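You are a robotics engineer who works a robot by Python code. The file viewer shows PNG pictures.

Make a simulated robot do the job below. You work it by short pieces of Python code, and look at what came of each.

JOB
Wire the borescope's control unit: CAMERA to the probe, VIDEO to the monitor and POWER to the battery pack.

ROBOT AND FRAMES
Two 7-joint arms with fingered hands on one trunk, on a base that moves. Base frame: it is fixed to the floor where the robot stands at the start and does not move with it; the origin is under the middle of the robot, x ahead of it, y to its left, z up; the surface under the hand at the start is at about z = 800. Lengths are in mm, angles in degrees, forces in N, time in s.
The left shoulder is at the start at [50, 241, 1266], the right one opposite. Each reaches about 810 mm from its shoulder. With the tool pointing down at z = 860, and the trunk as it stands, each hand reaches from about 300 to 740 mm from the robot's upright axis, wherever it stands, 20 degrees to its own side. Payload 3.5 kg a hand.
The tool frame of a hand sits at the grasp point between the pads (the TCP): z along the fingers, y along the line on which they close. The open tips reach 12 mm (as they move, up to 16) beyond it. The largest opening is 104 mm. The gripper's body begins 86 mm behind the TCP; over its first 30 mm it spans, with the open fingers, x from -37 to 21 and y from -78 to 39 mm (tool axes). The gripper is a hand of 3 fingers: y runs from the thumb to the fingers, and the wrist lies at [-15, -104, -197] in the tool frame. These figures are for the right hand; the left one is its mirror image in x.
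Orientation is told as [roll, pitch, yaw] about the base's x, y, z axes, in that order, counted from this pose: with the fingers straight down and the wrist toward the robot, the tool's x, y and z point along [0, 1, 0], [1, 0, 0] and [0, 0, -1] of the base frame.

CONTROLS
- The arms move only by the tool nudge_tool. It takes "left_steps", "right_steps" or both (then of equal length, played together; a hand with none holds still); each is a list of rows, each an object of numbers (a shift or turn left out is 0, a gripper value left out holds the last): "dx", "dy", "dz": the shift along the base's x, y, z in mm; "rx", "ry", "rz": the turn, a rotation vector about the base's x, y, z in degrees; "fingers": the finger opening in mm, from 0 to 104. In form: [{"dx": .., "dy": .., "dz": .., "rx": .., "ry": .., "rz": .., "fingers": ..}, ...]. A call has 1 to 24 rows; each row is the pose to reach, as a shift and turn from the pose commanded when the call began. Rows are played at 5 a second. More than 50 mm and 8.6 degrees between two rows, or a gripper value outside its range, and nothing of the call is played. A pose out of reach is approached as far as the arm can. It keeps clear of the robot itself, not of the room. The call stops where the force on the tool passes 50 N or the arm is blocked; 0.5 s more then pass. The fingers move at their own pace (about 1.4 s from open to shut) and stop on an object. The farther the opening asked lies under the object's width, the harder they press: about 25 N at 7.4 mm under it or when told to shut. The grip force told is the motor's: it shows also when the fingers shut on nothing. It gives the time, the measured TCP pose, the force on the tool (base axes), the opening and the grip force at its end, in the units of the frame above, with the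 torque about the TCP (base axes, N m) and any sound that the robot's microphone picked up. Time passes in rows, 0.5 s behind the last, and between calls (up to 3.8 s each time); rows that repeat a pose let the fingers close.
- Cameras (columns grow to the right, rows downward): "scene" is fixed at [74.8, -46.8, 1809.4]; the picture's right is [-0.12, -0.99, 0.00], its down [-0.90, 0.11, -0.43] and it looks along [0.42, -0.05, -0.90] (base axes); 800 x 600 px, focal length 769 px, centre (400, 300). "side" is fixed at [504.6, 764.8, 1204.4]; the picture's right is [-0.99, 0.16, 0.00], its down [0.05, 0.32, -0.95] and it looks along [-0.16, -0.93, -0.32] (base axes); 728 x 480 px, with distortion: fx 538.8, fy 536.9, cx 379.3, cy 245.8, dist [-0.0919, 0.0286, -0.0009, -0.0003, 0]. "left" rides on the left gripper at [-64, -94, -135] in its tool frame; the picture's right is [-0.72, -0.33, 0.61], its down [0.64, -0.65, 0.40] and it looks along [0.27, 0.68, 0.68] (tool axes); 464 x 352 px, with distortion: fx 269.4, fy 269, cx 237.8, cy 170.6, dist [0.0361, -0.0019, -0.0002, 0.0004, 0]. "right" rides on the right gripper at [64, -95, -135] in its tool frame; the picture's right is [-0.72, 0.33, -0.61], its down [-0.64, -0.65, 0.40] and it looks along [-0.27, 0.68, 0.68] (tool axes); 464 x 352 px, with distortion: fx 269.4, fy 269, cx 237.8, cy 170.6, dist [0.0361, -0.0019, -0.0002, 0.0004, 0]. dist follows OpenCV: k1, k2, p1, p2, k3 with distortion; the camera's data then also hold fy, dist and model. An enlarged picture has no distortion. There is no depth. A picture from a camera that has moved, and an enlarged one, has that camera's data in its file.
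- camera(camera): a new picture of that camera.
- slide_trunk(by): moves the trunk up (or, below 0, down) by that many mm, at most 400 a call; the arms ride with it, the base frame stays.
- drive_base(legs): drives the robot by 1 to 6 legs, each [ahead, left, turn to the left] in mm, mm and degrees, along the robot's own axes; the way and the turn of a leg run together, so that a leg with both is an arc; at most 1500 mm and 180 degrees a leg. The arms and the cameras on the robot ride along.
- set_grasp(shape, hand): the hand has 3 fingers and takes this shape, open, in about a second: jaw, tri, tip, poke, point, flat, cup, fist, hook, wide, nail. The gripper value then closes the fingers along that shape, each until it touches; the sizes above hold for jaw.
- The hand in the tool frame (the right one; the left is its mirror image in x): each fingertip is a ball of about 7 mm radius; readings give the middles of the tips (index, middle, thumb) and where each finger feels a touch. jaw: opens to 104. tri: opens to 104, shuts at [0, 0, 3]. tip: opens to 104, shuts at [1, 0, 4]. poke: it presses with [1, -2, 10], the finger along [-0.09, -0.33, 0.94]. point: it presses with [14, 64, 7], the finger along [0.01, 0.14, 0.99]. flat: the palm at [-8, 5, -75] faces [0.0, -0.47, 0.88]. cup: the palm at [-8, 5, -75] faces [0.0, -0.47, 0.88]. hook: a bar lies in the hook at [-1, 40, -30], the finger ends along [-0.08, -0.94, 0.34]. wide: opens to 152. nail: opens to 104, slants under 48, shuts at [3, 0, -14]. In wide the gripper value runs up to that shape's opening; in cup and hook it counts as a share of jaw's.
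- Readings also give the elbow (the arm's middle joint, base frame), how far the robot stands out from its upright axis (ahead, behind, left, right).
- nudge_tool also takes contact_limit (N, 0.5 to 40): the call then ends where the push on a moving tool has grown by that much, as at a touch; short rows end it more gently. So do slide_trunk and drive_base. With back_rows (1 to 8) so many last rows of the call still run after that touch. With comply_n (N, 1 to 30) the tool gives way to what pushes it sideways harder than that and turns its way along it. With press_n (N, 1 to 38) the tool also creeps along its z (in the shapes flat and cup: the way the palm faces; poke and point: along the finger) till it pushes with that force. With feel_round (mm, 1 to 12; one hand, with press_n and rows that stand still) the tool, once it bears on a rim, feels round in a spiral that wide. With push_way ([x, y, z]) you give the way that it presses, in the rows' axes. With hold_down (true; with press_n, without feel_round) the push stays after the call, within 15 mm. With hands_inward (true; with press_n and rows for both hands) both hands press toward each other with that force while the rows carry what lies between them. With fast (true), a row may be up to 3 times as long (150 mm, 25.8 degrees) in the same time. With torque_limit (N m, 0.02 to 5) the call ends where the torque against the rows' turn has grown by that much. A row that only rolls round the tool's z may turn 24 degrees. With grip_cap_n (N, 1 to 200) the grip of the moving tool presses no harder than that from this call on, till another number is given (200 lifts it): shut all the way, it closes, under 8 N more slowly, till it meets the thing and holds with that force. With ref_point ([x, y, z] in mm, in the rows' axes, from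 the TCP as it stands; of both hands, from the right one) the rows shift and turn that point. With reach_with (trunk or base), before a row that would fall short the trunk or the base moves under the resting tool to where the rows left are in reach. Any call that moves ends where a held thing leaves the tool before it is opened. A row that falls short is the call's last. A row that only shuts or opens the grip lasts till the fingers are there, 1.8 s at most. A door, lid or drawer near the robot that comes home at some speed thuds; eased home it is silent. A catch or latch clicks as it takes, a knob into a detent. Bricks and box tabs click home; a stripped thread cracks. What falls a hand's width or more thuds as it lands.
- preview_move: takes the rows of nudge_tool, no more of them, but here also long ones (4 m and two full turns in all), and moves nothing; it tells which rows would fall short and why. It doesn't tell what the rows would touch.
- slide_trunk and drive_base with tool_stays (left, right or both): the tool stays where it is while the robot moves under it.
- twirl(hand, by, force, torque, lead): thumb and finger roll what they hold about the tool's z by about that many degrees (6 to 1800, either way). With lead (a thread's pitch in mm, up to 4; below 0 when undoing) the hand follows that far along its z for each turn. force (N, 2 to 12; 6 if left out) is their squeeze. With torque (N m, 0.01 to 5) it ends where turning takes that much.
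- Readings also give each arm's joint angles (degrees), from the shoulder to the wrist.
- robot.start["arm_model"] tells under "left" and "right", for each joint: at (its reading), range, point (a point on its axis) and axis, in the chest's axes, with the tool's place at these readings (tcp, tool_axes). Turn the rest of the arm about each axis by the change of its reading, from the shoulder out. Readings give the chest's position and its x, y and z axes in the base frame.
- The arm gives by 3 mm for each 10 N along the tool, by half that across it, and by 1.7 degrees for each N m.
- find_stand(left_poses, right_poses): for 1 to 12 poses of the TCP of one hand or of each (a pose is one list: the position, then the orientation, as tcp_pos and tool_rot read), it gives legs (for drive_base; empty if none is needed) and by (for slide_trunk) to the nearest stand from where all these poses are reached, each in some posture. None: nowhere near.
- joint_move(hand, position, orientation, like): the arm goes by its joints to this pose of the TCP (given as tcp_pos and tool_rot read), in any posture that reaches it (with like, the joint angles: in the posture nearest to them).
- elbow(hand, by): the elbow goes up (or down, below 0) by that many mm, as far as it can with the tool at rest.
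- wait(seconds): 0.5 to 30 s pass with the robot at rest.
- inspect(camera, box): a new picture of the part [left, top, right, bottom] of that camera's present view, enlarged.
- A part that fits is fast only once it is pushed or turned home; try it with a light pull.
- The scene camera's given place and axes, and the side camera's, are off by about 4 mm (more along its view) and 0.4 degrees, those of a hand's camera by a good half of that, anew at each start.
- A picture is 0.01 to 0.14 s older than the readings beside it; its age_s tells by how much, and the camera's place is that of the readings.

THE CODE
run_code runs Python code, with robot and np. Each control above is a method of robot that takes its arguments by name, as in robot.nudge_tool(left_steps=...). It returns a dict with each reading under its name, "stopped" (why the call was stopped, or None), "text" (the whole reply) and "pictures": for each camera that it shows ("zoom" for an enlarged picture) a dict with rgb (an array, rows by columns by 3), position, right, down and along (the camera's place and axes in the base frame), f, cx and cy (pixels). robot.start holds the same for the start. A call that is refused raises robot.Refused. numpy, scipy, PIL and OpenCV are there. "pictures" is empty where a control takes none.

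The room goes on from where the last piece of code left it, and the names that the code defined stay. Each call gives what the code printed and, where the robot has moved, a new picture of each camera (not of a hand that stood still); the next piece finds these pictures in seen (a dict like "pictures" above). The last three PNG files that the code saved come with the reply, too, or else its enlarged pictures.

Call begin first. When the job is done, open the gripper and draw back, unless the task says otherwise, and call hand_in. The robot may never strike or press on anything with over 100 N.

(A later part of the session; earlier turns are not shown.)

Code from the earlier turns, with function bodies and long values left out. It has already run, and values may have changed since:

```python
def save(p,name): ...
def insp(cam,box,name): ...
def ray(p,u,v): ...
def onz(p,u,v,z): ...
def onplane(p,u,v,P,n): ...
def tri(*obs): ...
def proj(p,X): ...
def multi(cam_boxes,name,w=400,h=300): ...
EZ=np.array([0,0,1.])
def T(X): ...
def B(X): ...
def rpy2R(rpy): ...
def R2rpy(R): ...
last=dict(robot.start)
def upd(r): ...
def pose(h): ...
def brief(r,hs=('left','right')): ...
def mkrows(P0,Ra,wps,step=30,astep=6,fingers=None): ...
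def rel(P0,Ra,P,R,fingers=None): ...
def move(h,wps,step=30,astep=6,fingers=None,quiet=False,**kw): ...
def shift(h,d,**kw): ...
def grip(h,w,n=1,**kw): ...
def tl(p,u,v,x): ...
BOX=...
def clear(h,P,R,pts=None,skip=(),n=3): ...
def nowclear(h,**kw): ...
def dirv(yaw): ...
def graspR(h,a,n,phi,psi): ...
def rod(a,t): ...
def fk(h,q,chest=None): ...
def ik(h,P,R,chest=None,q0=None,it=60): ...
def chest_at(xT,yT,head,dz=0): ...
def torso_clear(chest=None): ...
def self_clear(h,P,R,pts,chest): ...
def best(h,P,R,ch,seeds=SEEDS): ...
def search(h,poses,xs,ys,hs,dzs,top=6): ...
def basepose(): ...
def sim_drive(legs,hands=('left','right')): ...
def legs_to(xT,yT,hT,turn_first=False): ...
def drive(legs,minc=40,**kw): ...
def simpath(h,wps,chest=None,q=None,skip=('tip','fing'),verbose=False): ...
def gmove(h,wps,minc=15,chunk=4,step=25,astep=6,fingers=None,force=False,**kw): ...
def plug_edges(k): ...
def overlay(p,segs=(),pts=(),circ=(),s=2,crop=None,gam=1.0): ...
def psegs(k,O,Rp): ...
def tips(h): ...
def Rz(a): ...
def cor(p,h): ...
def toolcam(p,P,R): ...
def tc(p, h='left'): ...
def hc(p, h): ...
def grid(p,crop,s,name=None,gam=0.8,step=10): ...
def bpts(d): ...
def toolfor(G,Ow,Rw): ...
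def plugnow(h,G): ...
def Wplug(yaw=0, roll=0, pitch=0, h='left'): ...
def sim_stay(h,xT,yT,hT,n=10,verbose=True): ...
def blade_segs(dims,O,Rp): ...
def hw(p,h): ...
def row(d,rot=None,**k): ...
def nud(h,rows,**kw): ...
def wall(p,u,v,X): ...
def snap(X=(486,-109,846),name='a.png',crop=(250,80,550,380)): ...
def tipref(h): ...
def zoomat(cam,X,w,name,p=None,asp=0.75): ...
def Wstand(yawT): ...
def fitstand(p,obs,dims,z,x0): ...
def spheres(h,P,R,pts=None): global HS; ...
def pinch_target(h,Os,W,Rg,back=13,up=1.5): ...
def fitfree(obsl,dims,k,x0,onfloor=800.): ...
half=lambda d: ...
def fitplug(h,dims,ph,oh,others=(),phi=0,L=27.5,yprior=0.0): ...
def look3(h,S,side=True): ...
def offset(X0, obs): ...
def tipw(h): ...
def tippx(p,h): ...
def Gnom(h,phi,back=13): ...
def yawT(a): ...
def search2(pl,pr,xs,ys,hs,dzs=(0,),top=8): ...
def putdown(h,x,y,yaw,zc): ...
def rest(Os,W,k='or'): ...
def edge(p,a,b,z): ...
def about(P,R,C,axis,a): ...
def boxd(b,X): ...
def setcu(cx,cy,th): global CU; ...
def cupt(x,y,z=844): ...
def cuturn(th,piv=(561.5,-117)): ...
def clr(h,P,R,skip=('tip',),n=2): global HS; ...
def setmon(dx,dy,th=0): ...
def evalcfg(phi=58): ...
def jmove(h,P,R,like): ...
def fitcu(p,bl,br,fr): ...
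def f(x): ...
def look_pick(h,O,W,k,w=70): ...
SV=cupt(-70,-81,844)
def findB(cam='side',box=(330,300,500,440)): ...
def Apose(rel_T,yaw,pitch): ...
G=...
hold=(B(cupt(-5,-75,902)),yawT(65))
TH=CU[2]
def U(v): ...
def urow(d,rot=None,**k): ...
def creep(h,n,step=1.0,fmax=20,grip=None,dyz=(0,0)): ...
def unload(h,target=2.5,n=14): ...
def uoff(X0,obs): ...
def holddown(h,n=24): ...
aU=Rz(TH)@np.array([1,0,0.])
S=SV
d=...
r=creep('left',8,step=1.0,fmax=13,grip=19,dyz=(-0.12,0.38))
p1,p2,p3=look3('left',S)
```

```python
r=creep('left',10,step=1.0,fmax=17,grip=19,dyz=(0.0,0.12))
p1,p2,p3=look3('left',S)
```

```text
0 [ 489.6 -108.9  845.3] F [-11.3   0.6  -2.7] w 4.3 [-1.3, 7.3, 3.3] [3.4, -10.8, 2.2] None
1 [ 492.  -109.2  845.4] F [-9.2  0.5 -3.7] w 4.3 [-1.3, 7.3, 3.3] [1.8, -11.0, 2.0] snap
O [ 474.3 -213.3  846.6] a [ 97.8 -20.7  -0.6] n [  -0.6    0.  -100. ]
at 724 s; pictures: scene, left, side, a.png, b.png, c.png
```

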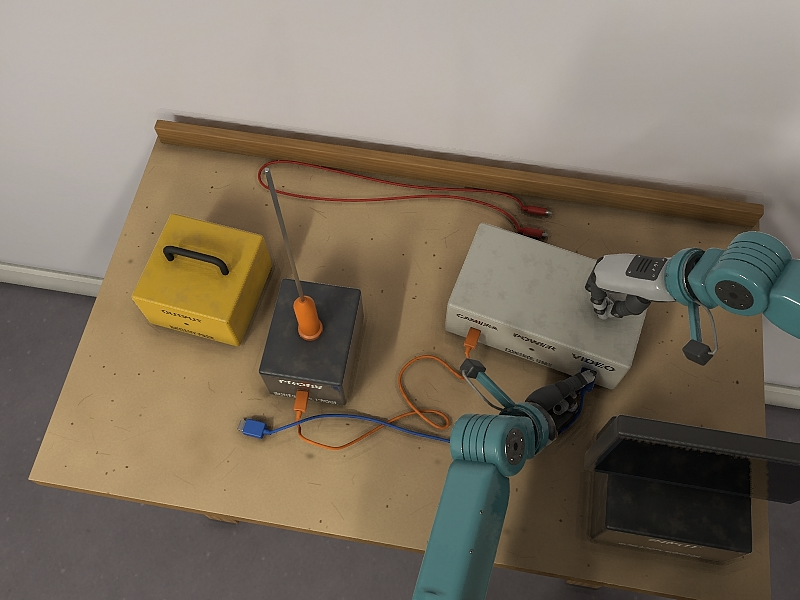

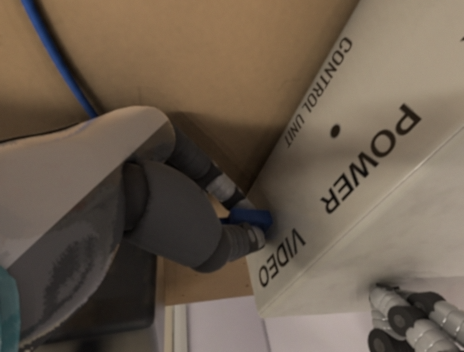

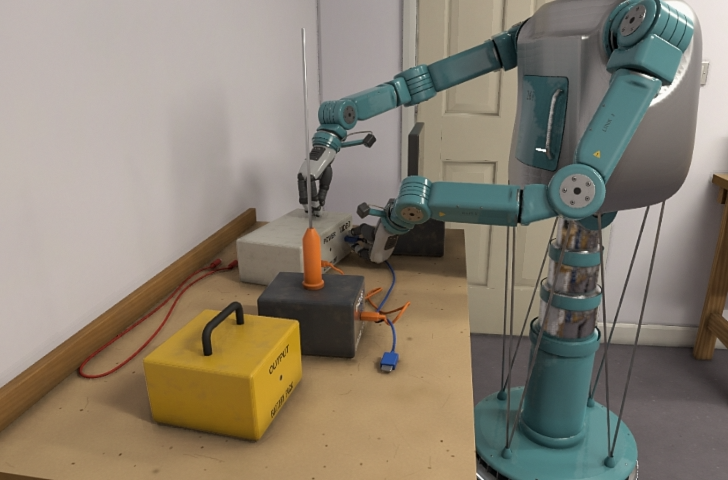

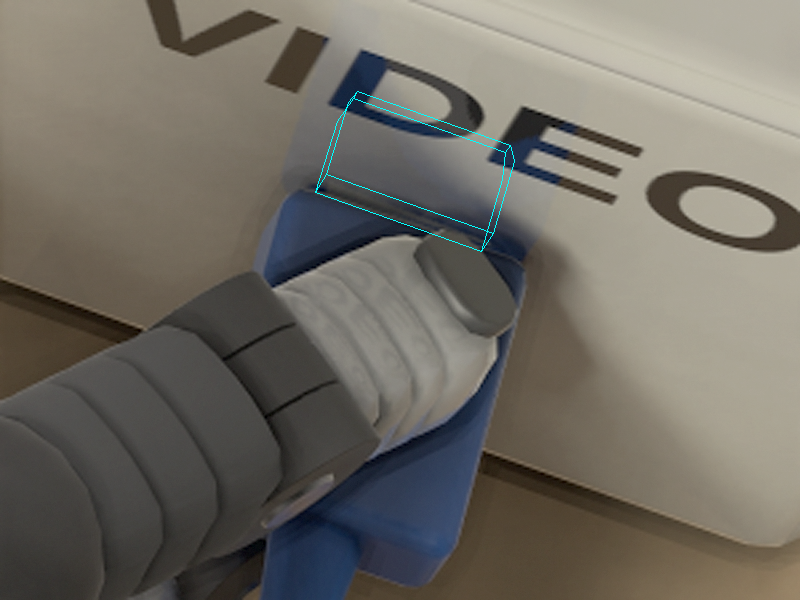

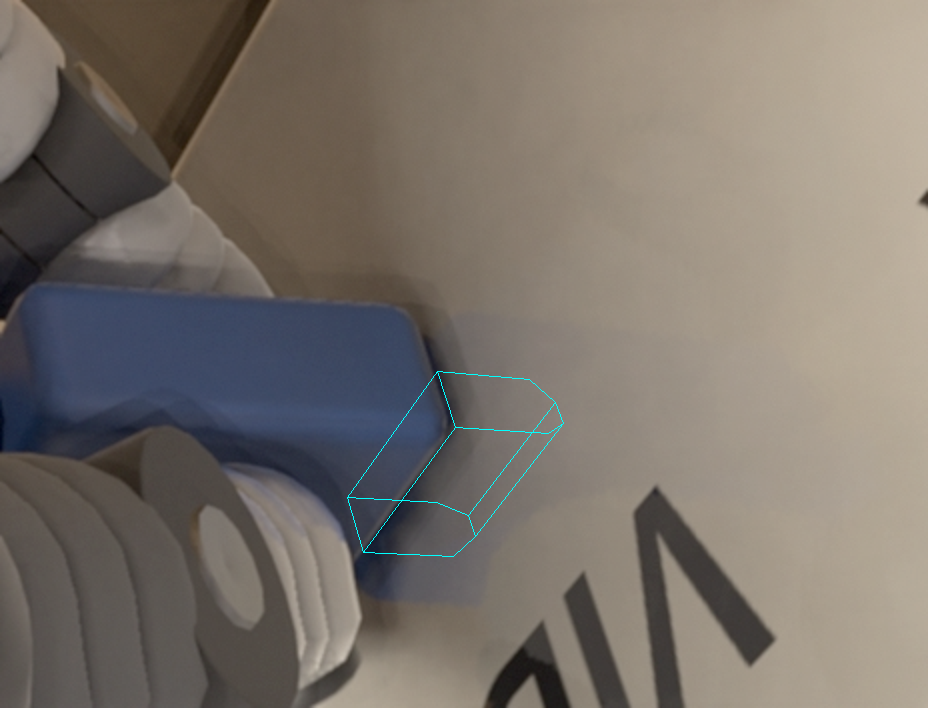

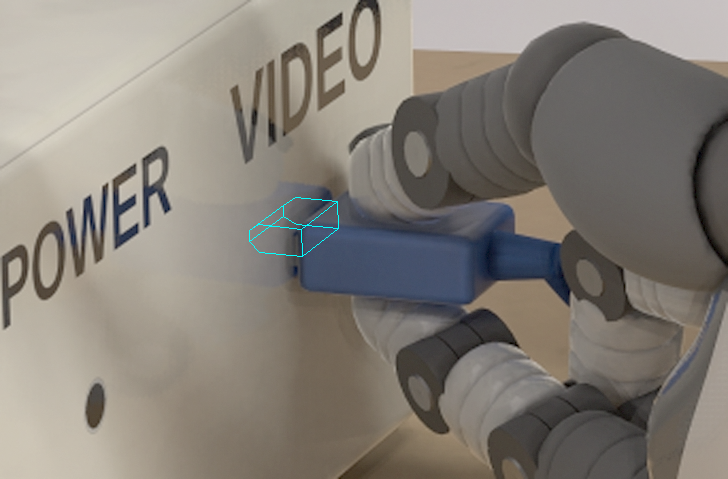

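```python
unload('left')
r=nud('left',[urow([0.8,0,0],fingers=0)]*2)
r=nud('left',[row([0,0,0],fingers=f) for f in (9,13,17,20,20)])
P,R=pose('left')
wd=[(P+B(Rz(TH)@np.array([-6,16,1])),R),(P+B(Rz(TH)@np.array([-14,34,5])),R),(P+B(Rz(TH)@np.array([-22,45,40])),R)]
r=gmove('left',wd,minc=10,step=5,chunk=24,contact_limit=3)
pa=zoomat('scene',B([430,-180,840]),130,'a.png')
```

```text
[ 491.8 -109.3  845.4] [-6.1  0.7 -3.4]
[ 491.9 -107.7  844.6] [-2.   0.3 -4.7]
[ 491.7 -108.   844.6] [-0.4  1.  -4.1]
[ 491.5 -107.8  844.3] [ 1.7  0.  -3.3]
[ 491.7 -107.7  843.7] [ 1.1  0.3 -1.9]
[ 491.5 -107.7  843.7] [ 3.6  0.8 -1.4]
t=728 stopped=None
 left T=[ 458.6 -207.8  843.3] rpy=[  60.6   81.  -177.1] F(T)=[1.4 1.2 0. ] M=[np.float64(0.0), np.float64(0.0), np.float64(0.03)] w=3.5 g=18.9 q=[ 27   8 -30  74  54 -54 138]
   left_touch [[-0.2, 4.7, 4.2], None, [2.0, -5.8, 3.0]]
t=730 stopped=None
 left T=[ 456.8 -207.8  844.3] rpy=[  60.6   81.  -177.3] F(T)=[1.  0.7 0.2] M=[np.float64(0.0), np.float64(0.02), np.float64(0.0)] w=17.8 g=0.0 q=[ 27   8 -30  74  54 -54 138]
   left_mean force [ 0.5  0.3 -0.1]
sim (('hand/table', 30), ('fing/table', 10), np.float64(0.5), array([ 27,  15, -27,  83,  58, -61, 141]))
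t=734 stopped=None
 left T=[ 444.5 -159.9  885.9] rpy=[  60.4   81.  -177.5] F(T)=[-0.3  0.2 -1.1] M=[np.float64(0.0), np.float64(-0.01), np.float64(0.0)] w=17.7 g=0.1 q=[ 26  15 -26  84  58 -62 141]
 clear [('tip/cu', 29), ('fing/cu', 41), ('fing/table', 49)] elbow [ 24.2 -22.  997.9]
at 734 s; pictures: scene, left, side, a.png
```

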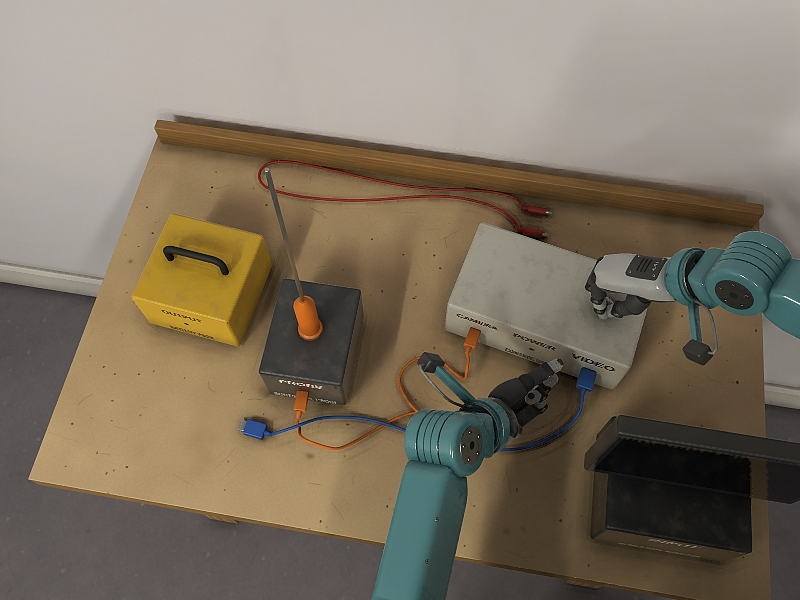

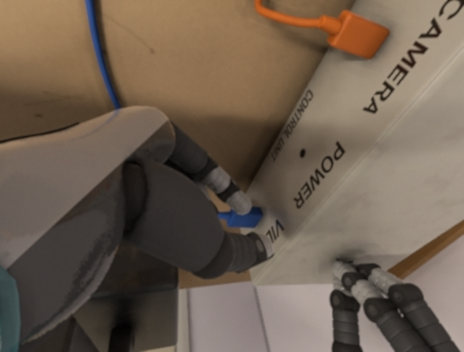

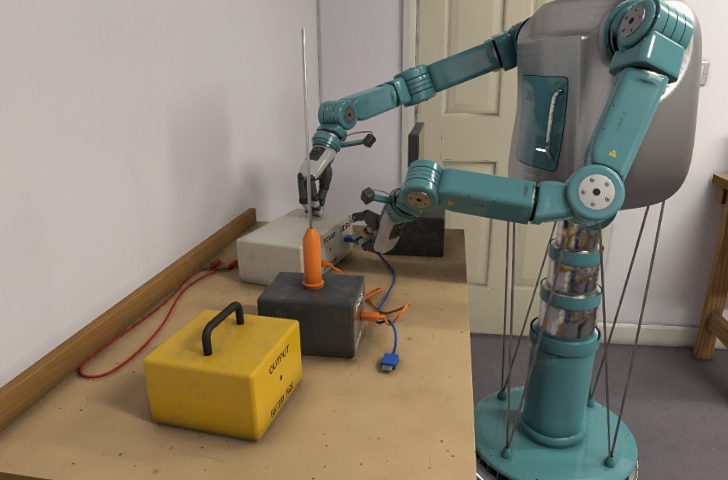

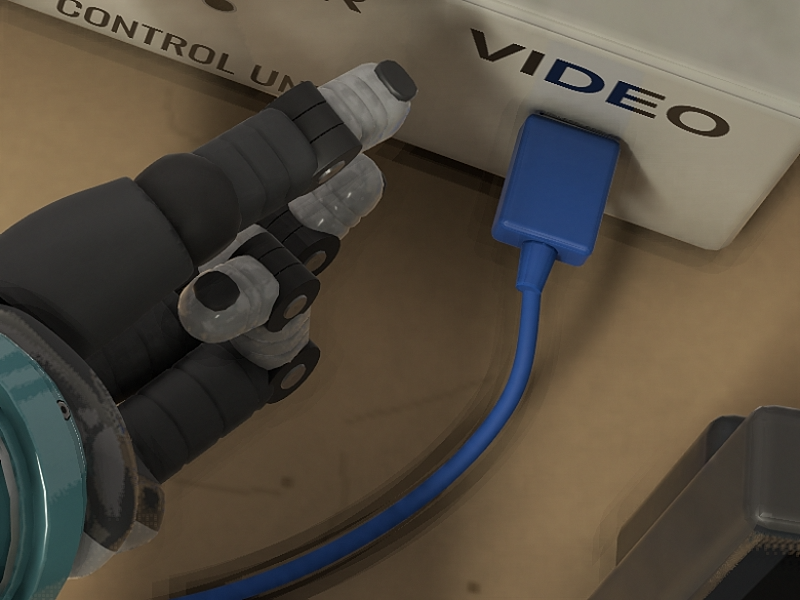

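```python
BOX['blv']=(-110,-70,-91,-71,838,850,*CU)
P,R=pose('left')
r=gmove('left',[(B([400,-110,980]),R)],minc=15,chunk=8)
r=nud('right',[row([0,0,d]) for d in (3,8,15)])
r=gmove('right',[(hold[0]+100*EZ,hold[1]),(B([490,-420,1170]),yawT(55)),(B([400,-600,1200]),yawT(45))],minc=30,chunk=8)
pa=zoomat('scene',B([335,200,810]),80,'a.png'); grid(pa,[0,0,800,600],1,'a.png',0.8)
pc=zoomat('side',B([335,200,812]),80,'c.png'); grid(pc,[0,0,728,480],1,'c.png',0.8)
```

```text
sim (('hand/screen', 85), ('tip/cu', 40), np.float64(0.0), array([ 25,  26, -19, 104,  64, -74, 151]))
t=736 stopped=None
 left T=[ 398.7 -109.   979.2] rpy=[  60.8   81.  -177.2] F(T)=[0.6 0.5 0.3] M=[np.float64(0.01), np.float64(-0.01), np.float64(0.02)] w=17.7 g=0.0 q=[ 25  27 -20 104  65 -74 152]
 clear [('fing/screen', 93), ('tip/screen', 99), ('tip/cu', 115)] elbow [  -9.2   35.4 1013.1]
t=737 stopped=None
 right T=[ 538.4 -221.9  901.2] rpy=[ 0.   0.2 48.3] F(T)=[ 0.  -0.1  0.8] M=[np.float64(0.01), np.float64(0.02), np.float64(0.0)] w=0.0 g=25.3 q=[ 73  16 -82  60  74 -44  -5]
sim (('fore/screen', 57), ('tip/cu', 22), np.float64(0.4), array([ 98,  95, -63, 126, 104, -77,   8]))
t=744 stopped=None
 right T=[ 399.5 -599.5 1200.1] rpy=[ 0.  -0.6 28.6] F(T)=[-0.3  0.9  0.5] M=[np.float64(0.0), np.float64(0.01), np.float64(-0.01)] w=0.0 g=25.4 q=[ 94  96 -60 126 104 -76   7]
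 clear [('tip/screen', 188), ('fing/screen', 188), ('hand/screen', 250)] elbow [ 160.7 -872.8 1278.7]
at 744 s; pictures: scene, right, left, side, a.png, c.png
```

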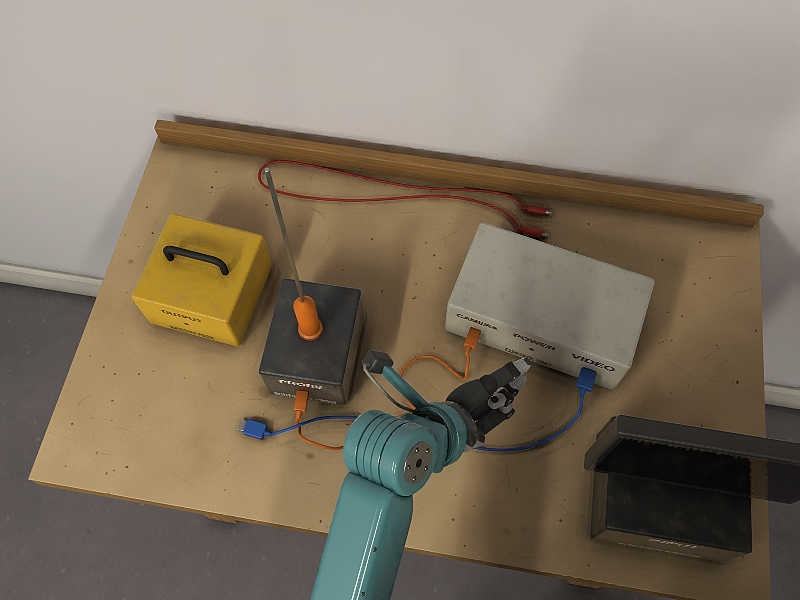

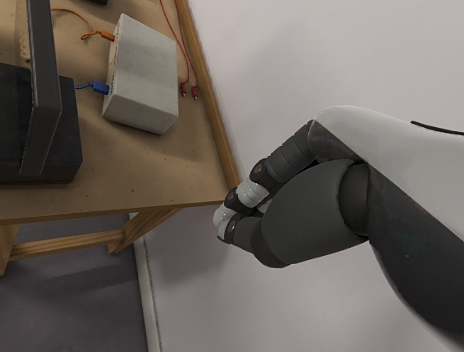

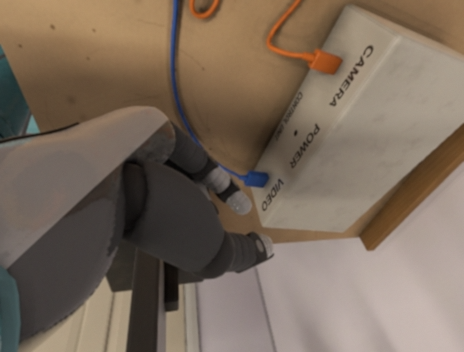

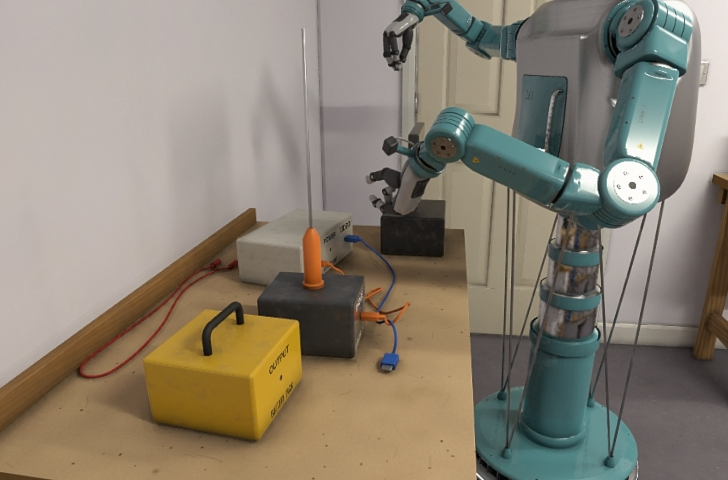

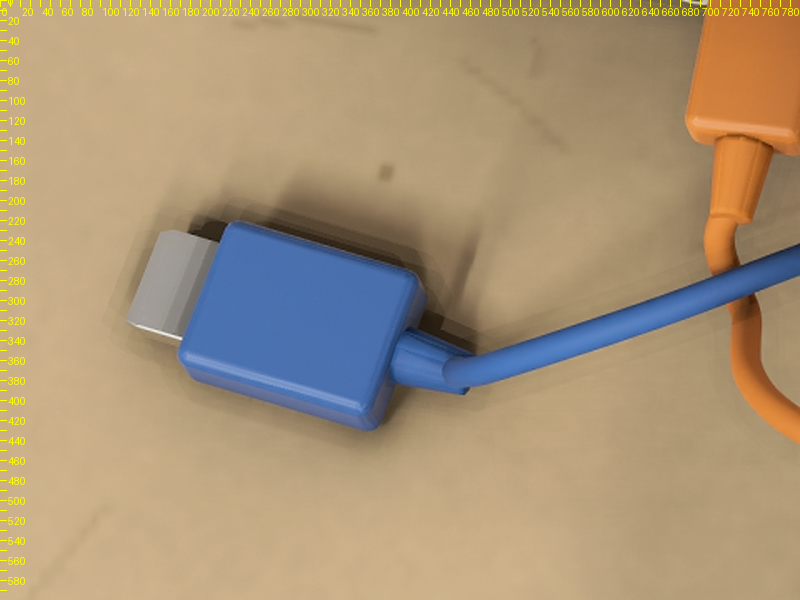

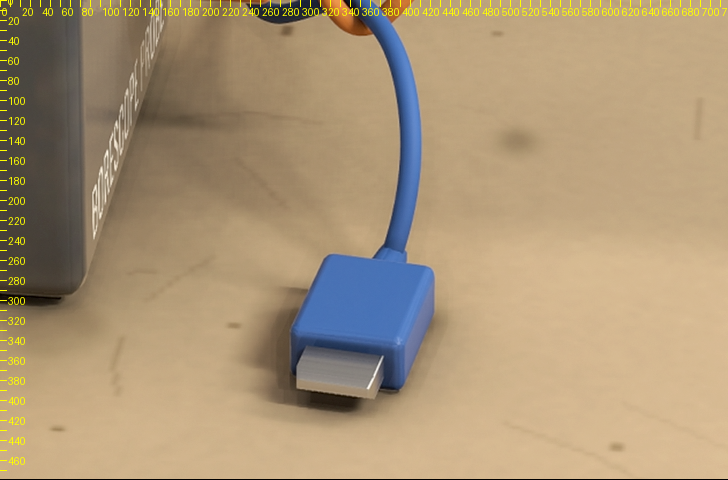

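```python
c=[T(onz(pa,*q,809.5)) for q in [(230,219),(177,356),(422,272),(369,412)]]; print(np.array(c))
fr=(c[0]+c[1])/2; re=(c[2]+c[3])/2; yB=np.degrees(np.arctan2(*(fr-re)[1::-1])); print(fr,yB,np.linalg.norm(fr-re),np.linalg.norm(c[0]-c[1]))
OB=B([fr[0],fr[1],805]); WB=Wplug(yB,0,0)   # a, n=down, w=plug's left
overlay(pa,psegs('bl',OB,WB),s=1).save('a.png'); overlay(pc,psegs('bl',OB,WB),s=1).save('c.png')
aB=WB[:,0]; RgB=graspR('left',-aB,-WB[:,2],52,0); print(T(RgB[:,1]),T(RgB[:,2]))
PB=OB-9*aB+3.5*EZ-RgB@np.array([-0.5,-0.5,3.5]); print(T(PB),clr('left',PB,RgB,n=4))
res=search('left',[(PB,RgB),(PB+80*EZ,RgB)],[-150,-100],[-150,-70,0,70],[-15,0,15],[0])
```

```text
[[342.4 225.8 809.5]
 [323.  228.1 809.5]
 [339.6 198.7 809.5]
 [319.8 201.1 809.5]]
[332.7 226.9 809.5] 83.59491742816651 27.20308837951675 19.533535627790606
[ 1.  -0.1  0. ] [-0.1 -0.8 -0.6]
[332.6 221.  810.3] [('fing/probe', 26), ('hand/table', 38), ('flange/table', 49), ('fing/orpr', 53)]
73 (-150, -150, -15, 0) (233, 'table') [(array([  3,  43,  15,  47, 112, -70, -41]), ('fore/table', 73), 189), (array([-11,  49,  22,  69, 116, -65, -26]), ('fore/table', 153), 210)]
73 (-150, -70, -15, 0) (233, 'table') [(array([ -5,  37,  13,  68, 107, -58, -29]), ('fore/table', 73), 162), (array([-13,  43,  20,  86, 105, -56, -13]), ('fore/table', 153), 184)]
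73 (-150, -70, 0, 0) (243, 'table') [(array([ 20,  29,  -2,  55,  94, -63, -29]), ('fore/table', 73), 139), (array([ 16,  38,  -5,  76,  96, -61, -11]), ('fore/table', 153), 177)]
73 (-150, 0, -15, 0) (233, 'table') [(array([ -6,  33,   8,  79,  99, -49, -20]), ('fore/table', 73), 143), (array([-12,  37,  15,  96,  92, -52,  -2]), ('fore/table', 153), 160)]
73 (-150, 0, 0, 0) (243, 'table') [(array([ 16,  24,  -5,  67,  87, -57, -19]), ('fore/table', 73), 115), (array([ 13,  28,  -1,  86,  81, -61,  -1]), ('fore/table', 153), 133)]
73 (-150, 0, 15, 0) (233, 'table') [(array([ 36,  10, -14,  44,  81, -61, -28]), ('fore/table', 73), 70), (array([ 45,  32, -54,  68, 109, -42,  -8]), ('fore/table', 153), 159)]
at 744 s; pictures: a.png, c.png
```

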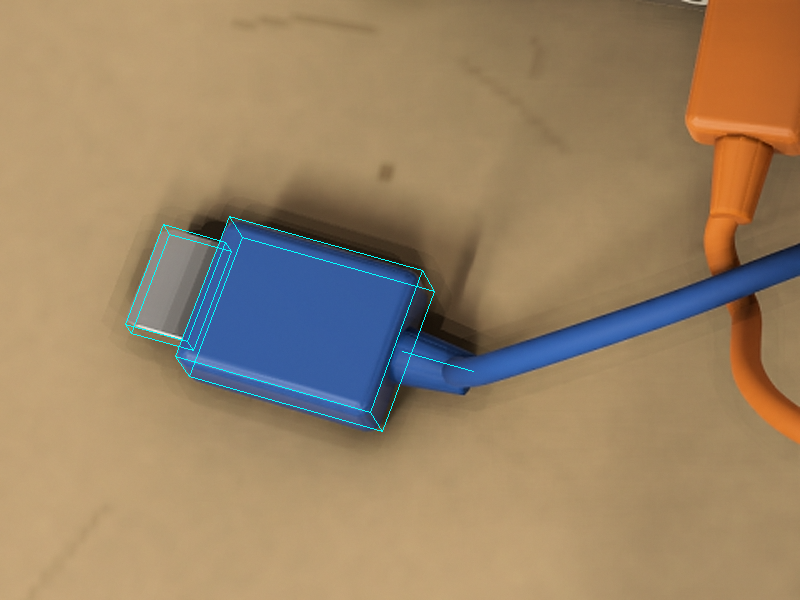

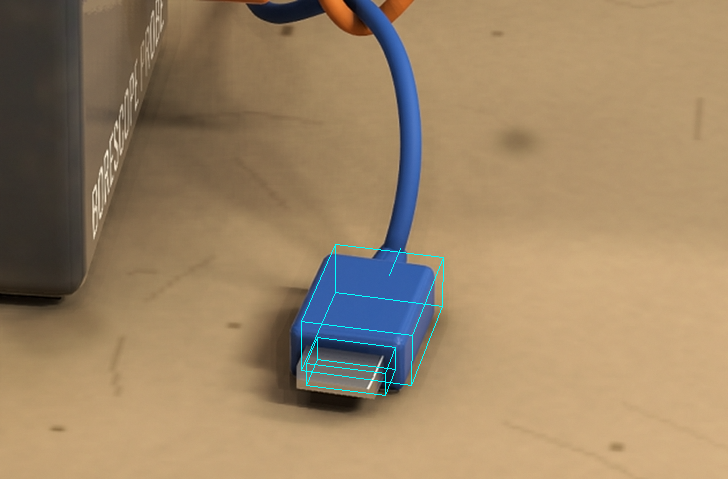

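```python
P,R=pose('left')
r=gmove('left',[(B([350,-110,985]),R)],minc=25,chunk=8)
r=drive(legs_to(-125,-40,-5),minc=40)
print(simpath('left',[(PB+B([-20,0,140]),RgB),(PB+30*EZ,RgB)],verbose=True))
```

```text
sim (('hand/screen', 129), ('tip/screen', 79), np.float64(0.0), array([ 15,  32, -16, 117,  65, -74, 155]))
t=746 stopped=None
 left T=[ 349.4 -112.1  984.1] rpy=[  60.6   80.8 -177.3] F(T)=[-0.3  0.6  0.6] M=[np.float64(0.0), np.float64(-0.02), np.float64(0.01)] w=17.7 g=0.1 q=[ 16  32 -16 117  65 -74 155]
 clear [('tip/screen', 78), ('fing/screen', 86), ('hand/screen', 132)] elbow [ -56.2   44.3 1013.5]
legs [[ 32.5 334.4   0. ]
 [  0.    0.  -23.3]] {'left': ('cam/rod', 71), 'right': ('tip/screen', 117), 'torso': ('mon', 144)}
base [-126.2  -42.6    0. ] -4.299999999999997 None
[341.2  49.8 983.1] [ 15  34 -15 117  66 -73 150] 0 ('cam/rod', 79) ('fing/probe', 77) [  26.3  348.7 1015.4]
[340.   57.2 981.6] [ 14  35 -15 117  67 -71 145] 0 ('cam/rod', 82) ('fing/probe', 74) [  22.6  356.1 1018.9]
[338.7  64.6 980.2] [ 13  37 -14 117  67 -70 140] 0 ('cam/rod', 85) ('fing/probe', 72) [  18.8  363.2 1022.5]
[337.5  72.1 978.8] [ 12  38 -14 117  68 -69 134] 0 ('cam/rod', 89) ('fing/probe', 71) [  14.9  369.9 1026.2]
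[336.3  79.5 977.4] [ 11  40 -13 117  68 -67 129] 0 ('cam/rod', 94) ('fing/probe', 69) [  11.   376.4 1030.1]
[335.   87.  975.9] [ 10  41 -13 116  69 -66 124] 0 ('hand/probe', 96) ('fing/probe', 68) [   7.1  382.6 1033.9]
[333.8  94.4 974.5] [  9  42 -12 116  70 -64 118] 0 ('hand/probe', 95) ('fing/probe', 68) [   3.2  388.5 1037.8]
[332.5 101.9 973.1] [  8  44 -11 116  70 -62 113] 0 ('hand/probe', 94) ('fing/probe', 67) [  -0.7  394.  1041.7]
[331.3 109.3 971.7] [  7  45 -11 116  71 -61 107] 0 ('hand/probe', 94) ('fing/probe', 67) [  -4.5  399.3 1045.6]
[330.  116.8 970.2] [  6  46 -10 115  72 -59 101] 0 ('hand/probe', 94) ('fing/probe', 67) [  -8.3  404.2 1049.5]
[328.8 124.2 968.8] [  5  47  -9 115  73 -57  95] 0 ('hand/probe', 94) ('fing/probe', 67) [ -12.   408.7 1053.3]
[327.5 131.6 967.4] [  4  48  -8 114  75 -56  89] 0 ('hand/probe', 95) ('fing/probe', 68) [ -15.6  412.9 1056.9]
[326.3 139.1 966. ] [  3  49  -7 114  76 -54  83] 0 ('hand/probe', 96) ('fing/probe', 67) [ -19.1  416.7 1060.4]
[325.  146.5 964.5] [  2  50  -6 113  78 -53  76] 0 ('hand/probe', 98) ('fing/probe', 66) [ -22.6  420.2 1063.6]
[323.8 154.  963.1] [  0  50  -5 112  80 -51  70] 0 ('hand/probe', 101) ('fing/probe', 67) [ -25.9  423.2 1066.5]
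[322.5 161.4 961.7] [ -1  51  -4 112  82 -50  63] 0 ('hand/probe', 103) ('fing/probe', 68) [ -29.2  425.7 1069. ]
[321.3 168.9 960.2] [ -2  51  -3 111  84 -49  56] 0 ('hand/probe', 107) ('fing/probe', 70) [ -32.4  427.7 1071.1]
[320.1 176.3 958.8] [ -3  52  -2 110  86 -49  49] 0 ('hand/probe', 110) ('fing/probe', 70) [ -35.5  429.2 1072.5]
[318.8 183.8 957.4] [ -4  52  -1 109  88 -48  42] 0 ('hand/probe', 114) ('fing/probe', 71) [ -38.5  430.1 1073.4]
[317.6 191.2 956. ] [ -5  52   1 108  90 -48  35] 0 ('hand/probe', 118) ('fing/probe', 72) [ -41.5  430.5 1073.6]
[316.3 198.6 954.5] [ -5  51   2 107  93 -48  27] 0 ('hand/probe', 122) ('fing/probe', 75) [ -44.3  430.3 1073.1]
[315.1 206.1 953.1] [ -6  51   4 106  95 -49  20] 0 ('hand/probe', 127) ('fing/probe', 77) [ -46.8  429.6 1072.1]
[313.8 213.5 951.7] [ -7  51   5 105  97 -50  13] 0 ('hand/probe', 131) ('fing/probe', 78) [ -49.2  428.5 1070.7]
[312.6 221.  950.3] [ -7  50   7 104  99 -51   6] 0 ('hand/probe', 136) ('tip/probe', 79) [ -51.2  427.1 1068.9]
[316.6 221.  928.3] [ -5  48   4 100  99 -51   2] 0 ('hand/probe', 118) ('fing/probe', 61) [ -47.2  418.4 1059. ]
[320.6 221.  906.3] [ -3  45   2  96  99 -51  -2] 0 ('hand/probe', 102) ('fing/probe', 45) [ -42.5  409.1 1049.5]
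[324.6 221.  884.3] [ -1  43   0  91  99 -51  -7] 0 ('hand/probe', 89) ('fing/probe', 34) [ -36.9  399.3 1040.3]
[328.6 221.  862.3] [  1  41  -1  86  99 -52 -11] 0 ('hand/probe', 78) ('fing/probe', 28) [ -30.2  388.9 1031.8]
[332.6 221.  840.3] [  3  38  -2  80 100 -52 -16] 0 ('hand/table', 68) ('fing/probe', 26) [ -22.2  378.  1024.1]
(('hand/table', 68), ('fing/probe', 26), np.float64(0.5), array([  3,  38,  -2,  80, 100, -52, -16]))
at 749 s; pictures: scene, right, left, side
```

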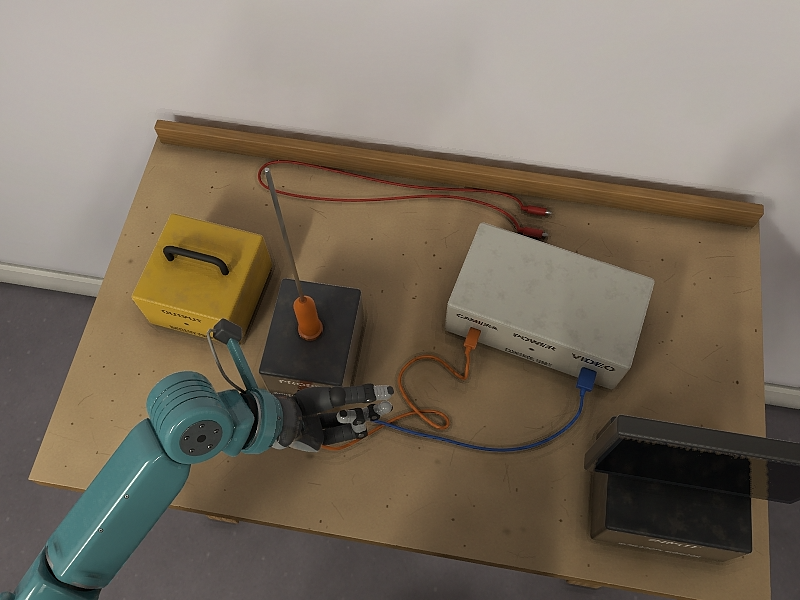

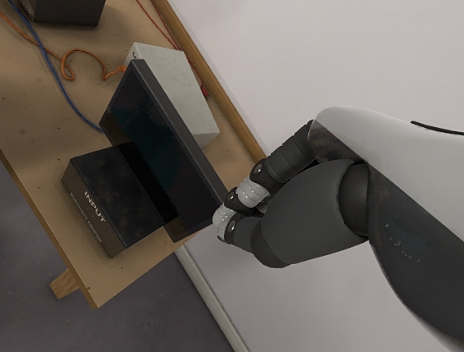

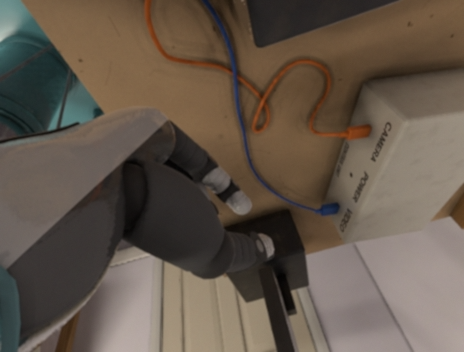

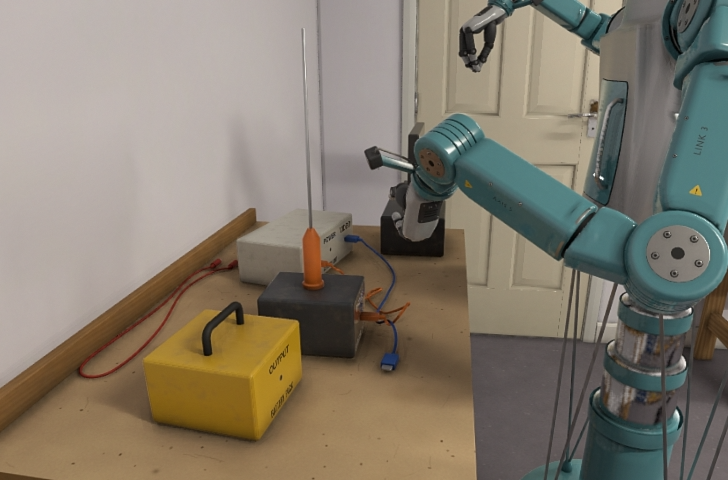

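```python
r=gmove('left',[(PB+B([-20,0,140]),RgB),(PB+22*EZ,RgB)],minc=20,chunk=8,fingers=32)
print(last['left_fingertips'],last['left_width'])
pa,pb,pc=look_pick('left',OB,WB,'bl',80)
```

```text
sim (('hand/table', 60), ('tip/table', 24), np.float64(0.5), array([  3,  37,  -2,  79, 100, -53, -18]))
t=756 stopped=None
 left T=[331.9 219.5 833. ] rpy=[-52.1  -0.1 -23.1] F(T)=[ 0.2 -0.1 -0.1] M=[np.float64(0.02), np.float64(0.02), np.float64(-0.01)] w=27.2 g=0.1 q=[  3  37  -2  79 100 -53 -18]
 clear [('tip/table', 23), ('fing/probe', 25), ('fing/table', 32)] elbow [ -21.8  372.7 1019.1]
[[0.3, 22.7, 4.4], [8.5, -3.4, -47.1], [0.1, -22.9, 3.1]] 27.2
at 756 s; pictures: scene, left, side, a.png, b.png, c.png
```

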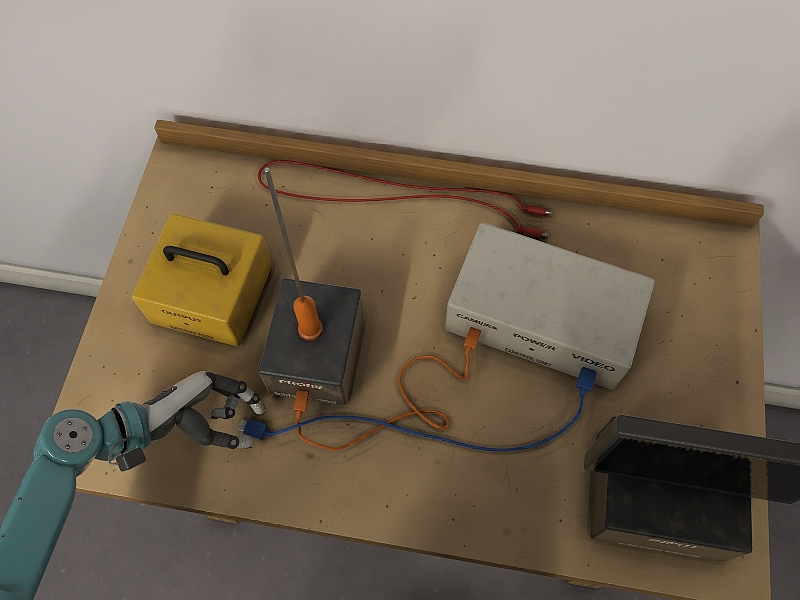

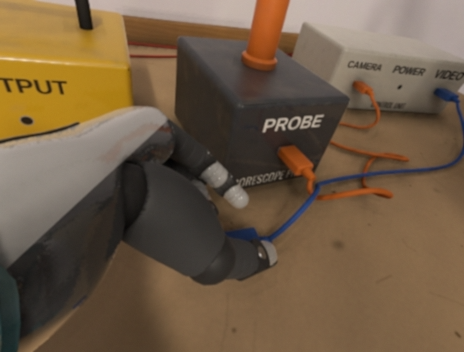

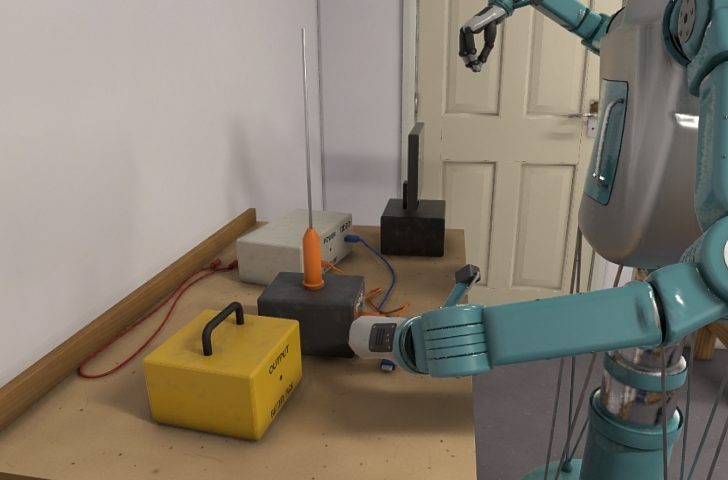

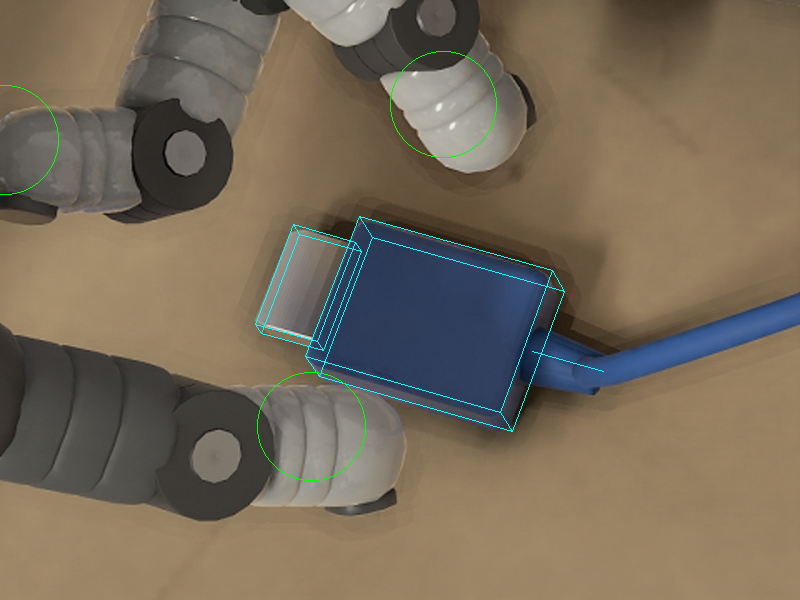

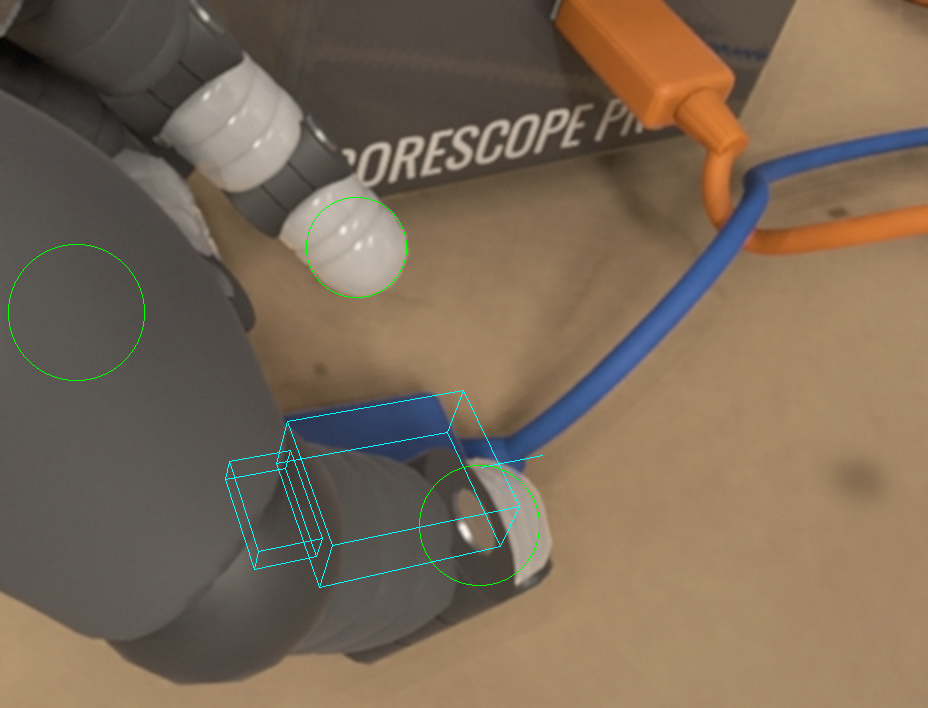

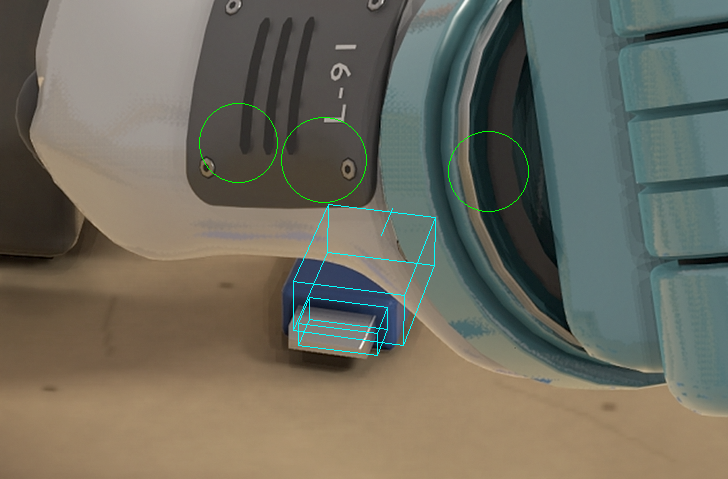

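```python
d=T(5.3*aB)+np.array([0.9,0,0])
r=nud('left',[row(d+[0,0,-2]),row(d+[0,0,-7]),row(d+[0,0,-12])]+[row(d+[0,0,z]) for z in np.arange(-14,-27,-0.8)],contact_limit=1.8)
pa,pb,pc=look_pick('left',OB,WB,'bl',80)
```

```text
t=760 stopped=stopped in row 17 (left hand): the force on the tool changed by as much as was asked; the commanded pose now lies on the row's line, as far along as the tool got
 left T=[334.3 225.2 810.9] rpy=[-52.   -0.1 -23. ] F(T)=[ 0.2  0.4 -0.2] M=[np.float64(0.0), np.float64(-0.01), np.float64(0.0)] w=32.6 g=0.1 q=[  6  35  -2  72 101 -54 -23]
at 760 s; pictures: scene, left, side, a.png, b.png, c.png
```

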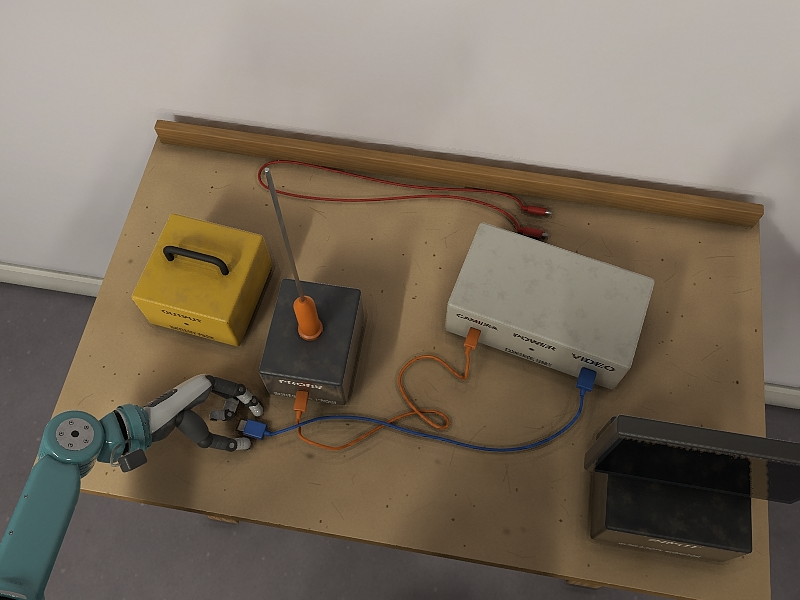

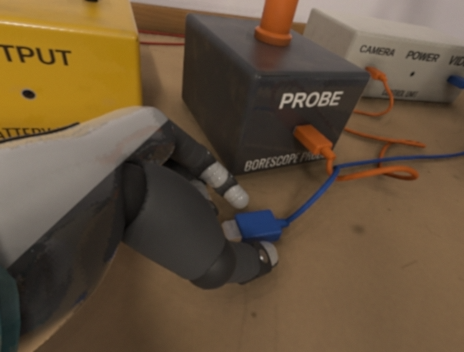

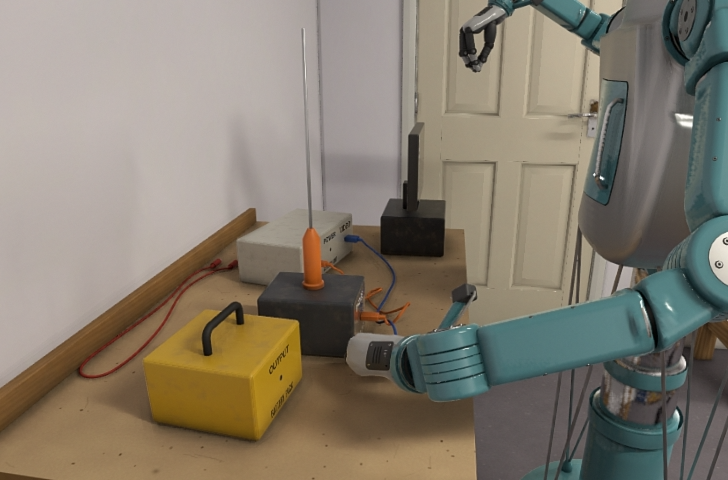

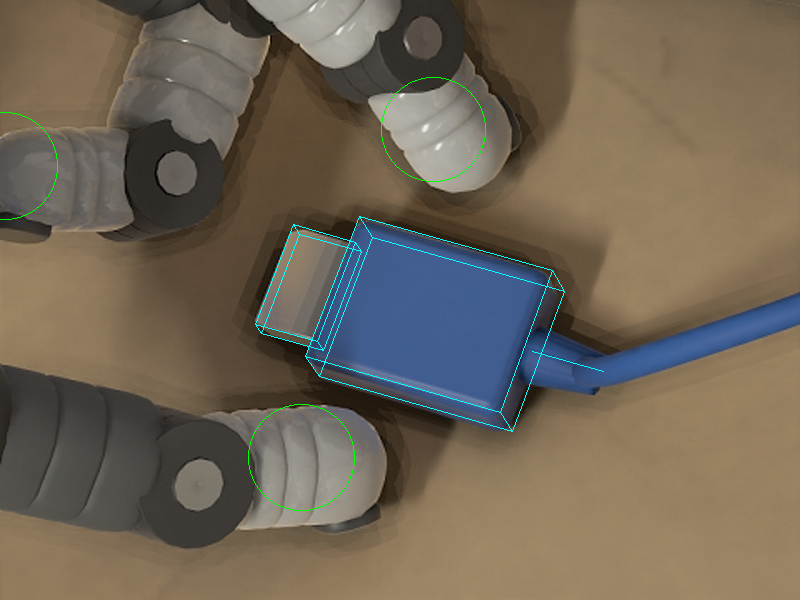

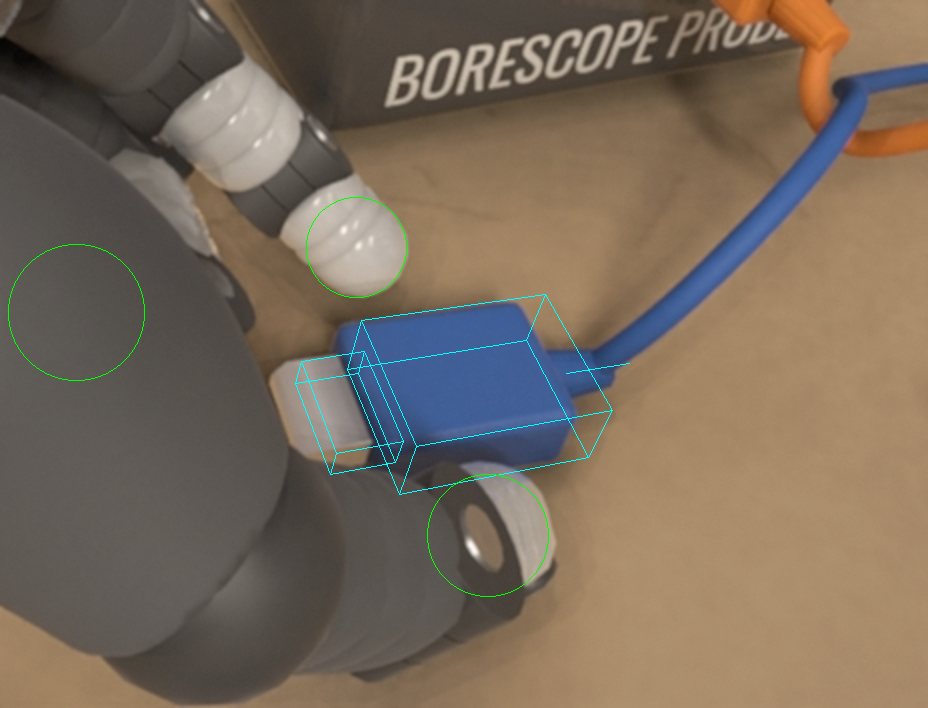

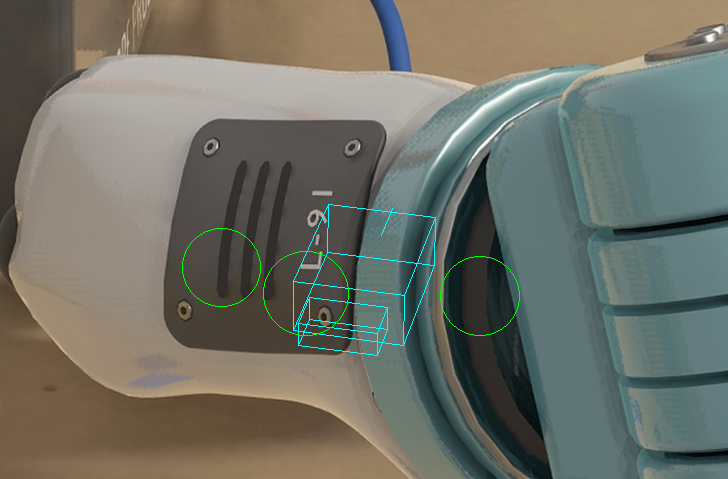

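```python
r=nud('left',[row([0,0,0],fingers=0)]*4,grip_cap_n=5)
r=nud('left',[row([0,0,0],fingers=0)]*3,grip_cap_n=9)
r=nud('left',[row([0,0,z]) for z in (1,3,6,10,14)])
P,R=pose('left'); print(last['left_fingertips'])
pa=zoomat('scene',P-8*aB,60,'a.png'); grid(pa,[0,0,800,600],1,'a.png',0.7)
pb=insp('left',[210,185,300,260],'b.png'); grid(pb,[0,0,464,352],2,'b.png',0.7)
```

```text
t=761 stopped=None
 left T=[334.4 225.3 810.8] rpy=[-52.1  -0.1 -22.9] F(T)=[-0.2  0.1  0.2] M=[np.float64(-0.03), np.float64(-0.02), np.float64(-0.01)] w=16.4 g=2.9 q=[  6  35  -2  72 101 -54 -23]
   left_mean force [-0.2 -0.3  0.5]
   left_touch [[-0.7, 8.9, 3.8], None, [-0.1, -12.9, 3.3]]
t=762 stopped=None
 left T=[334.4 225.2 810.9] rpy=[-52.1  -0.1 -22.9] F(T)=[ 0.  -0.1  0.4] M=[np.float64(-0.01), np.float64(-0.01), np.float64(0.02)] w=17.6 g=3.9 q=[  6  35  -2  72 101 -54 -23]
   left_mean force [-0.   0.2  0.1]
   left_touch [[0.3, 7.5, 4.2], None, [0.3, -13.3, 3.3]]
t=763 stopped=None
 left T=[333.8 226.  825.4] rpy=[-52.1  -0.1 -22.9] F(T)=[0.4 1.  1. ] M=[np.float64(0.0), np.float64(0.0), np.float64(0.0)] w=17.6 g=3.9 q=[  4  36  -1  76 100 -54 -20]
   left_touch [[-0.2, 8.1, 4.5], None, [0.2, -13.8, 3.2]]
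[[0.0, 12.7, 3.6], [8.3, -2.8, -55.2], [-0.2, -19.0, 3.4]]
at 763 s; pictures: scene, left, side, a.png, b.png
```

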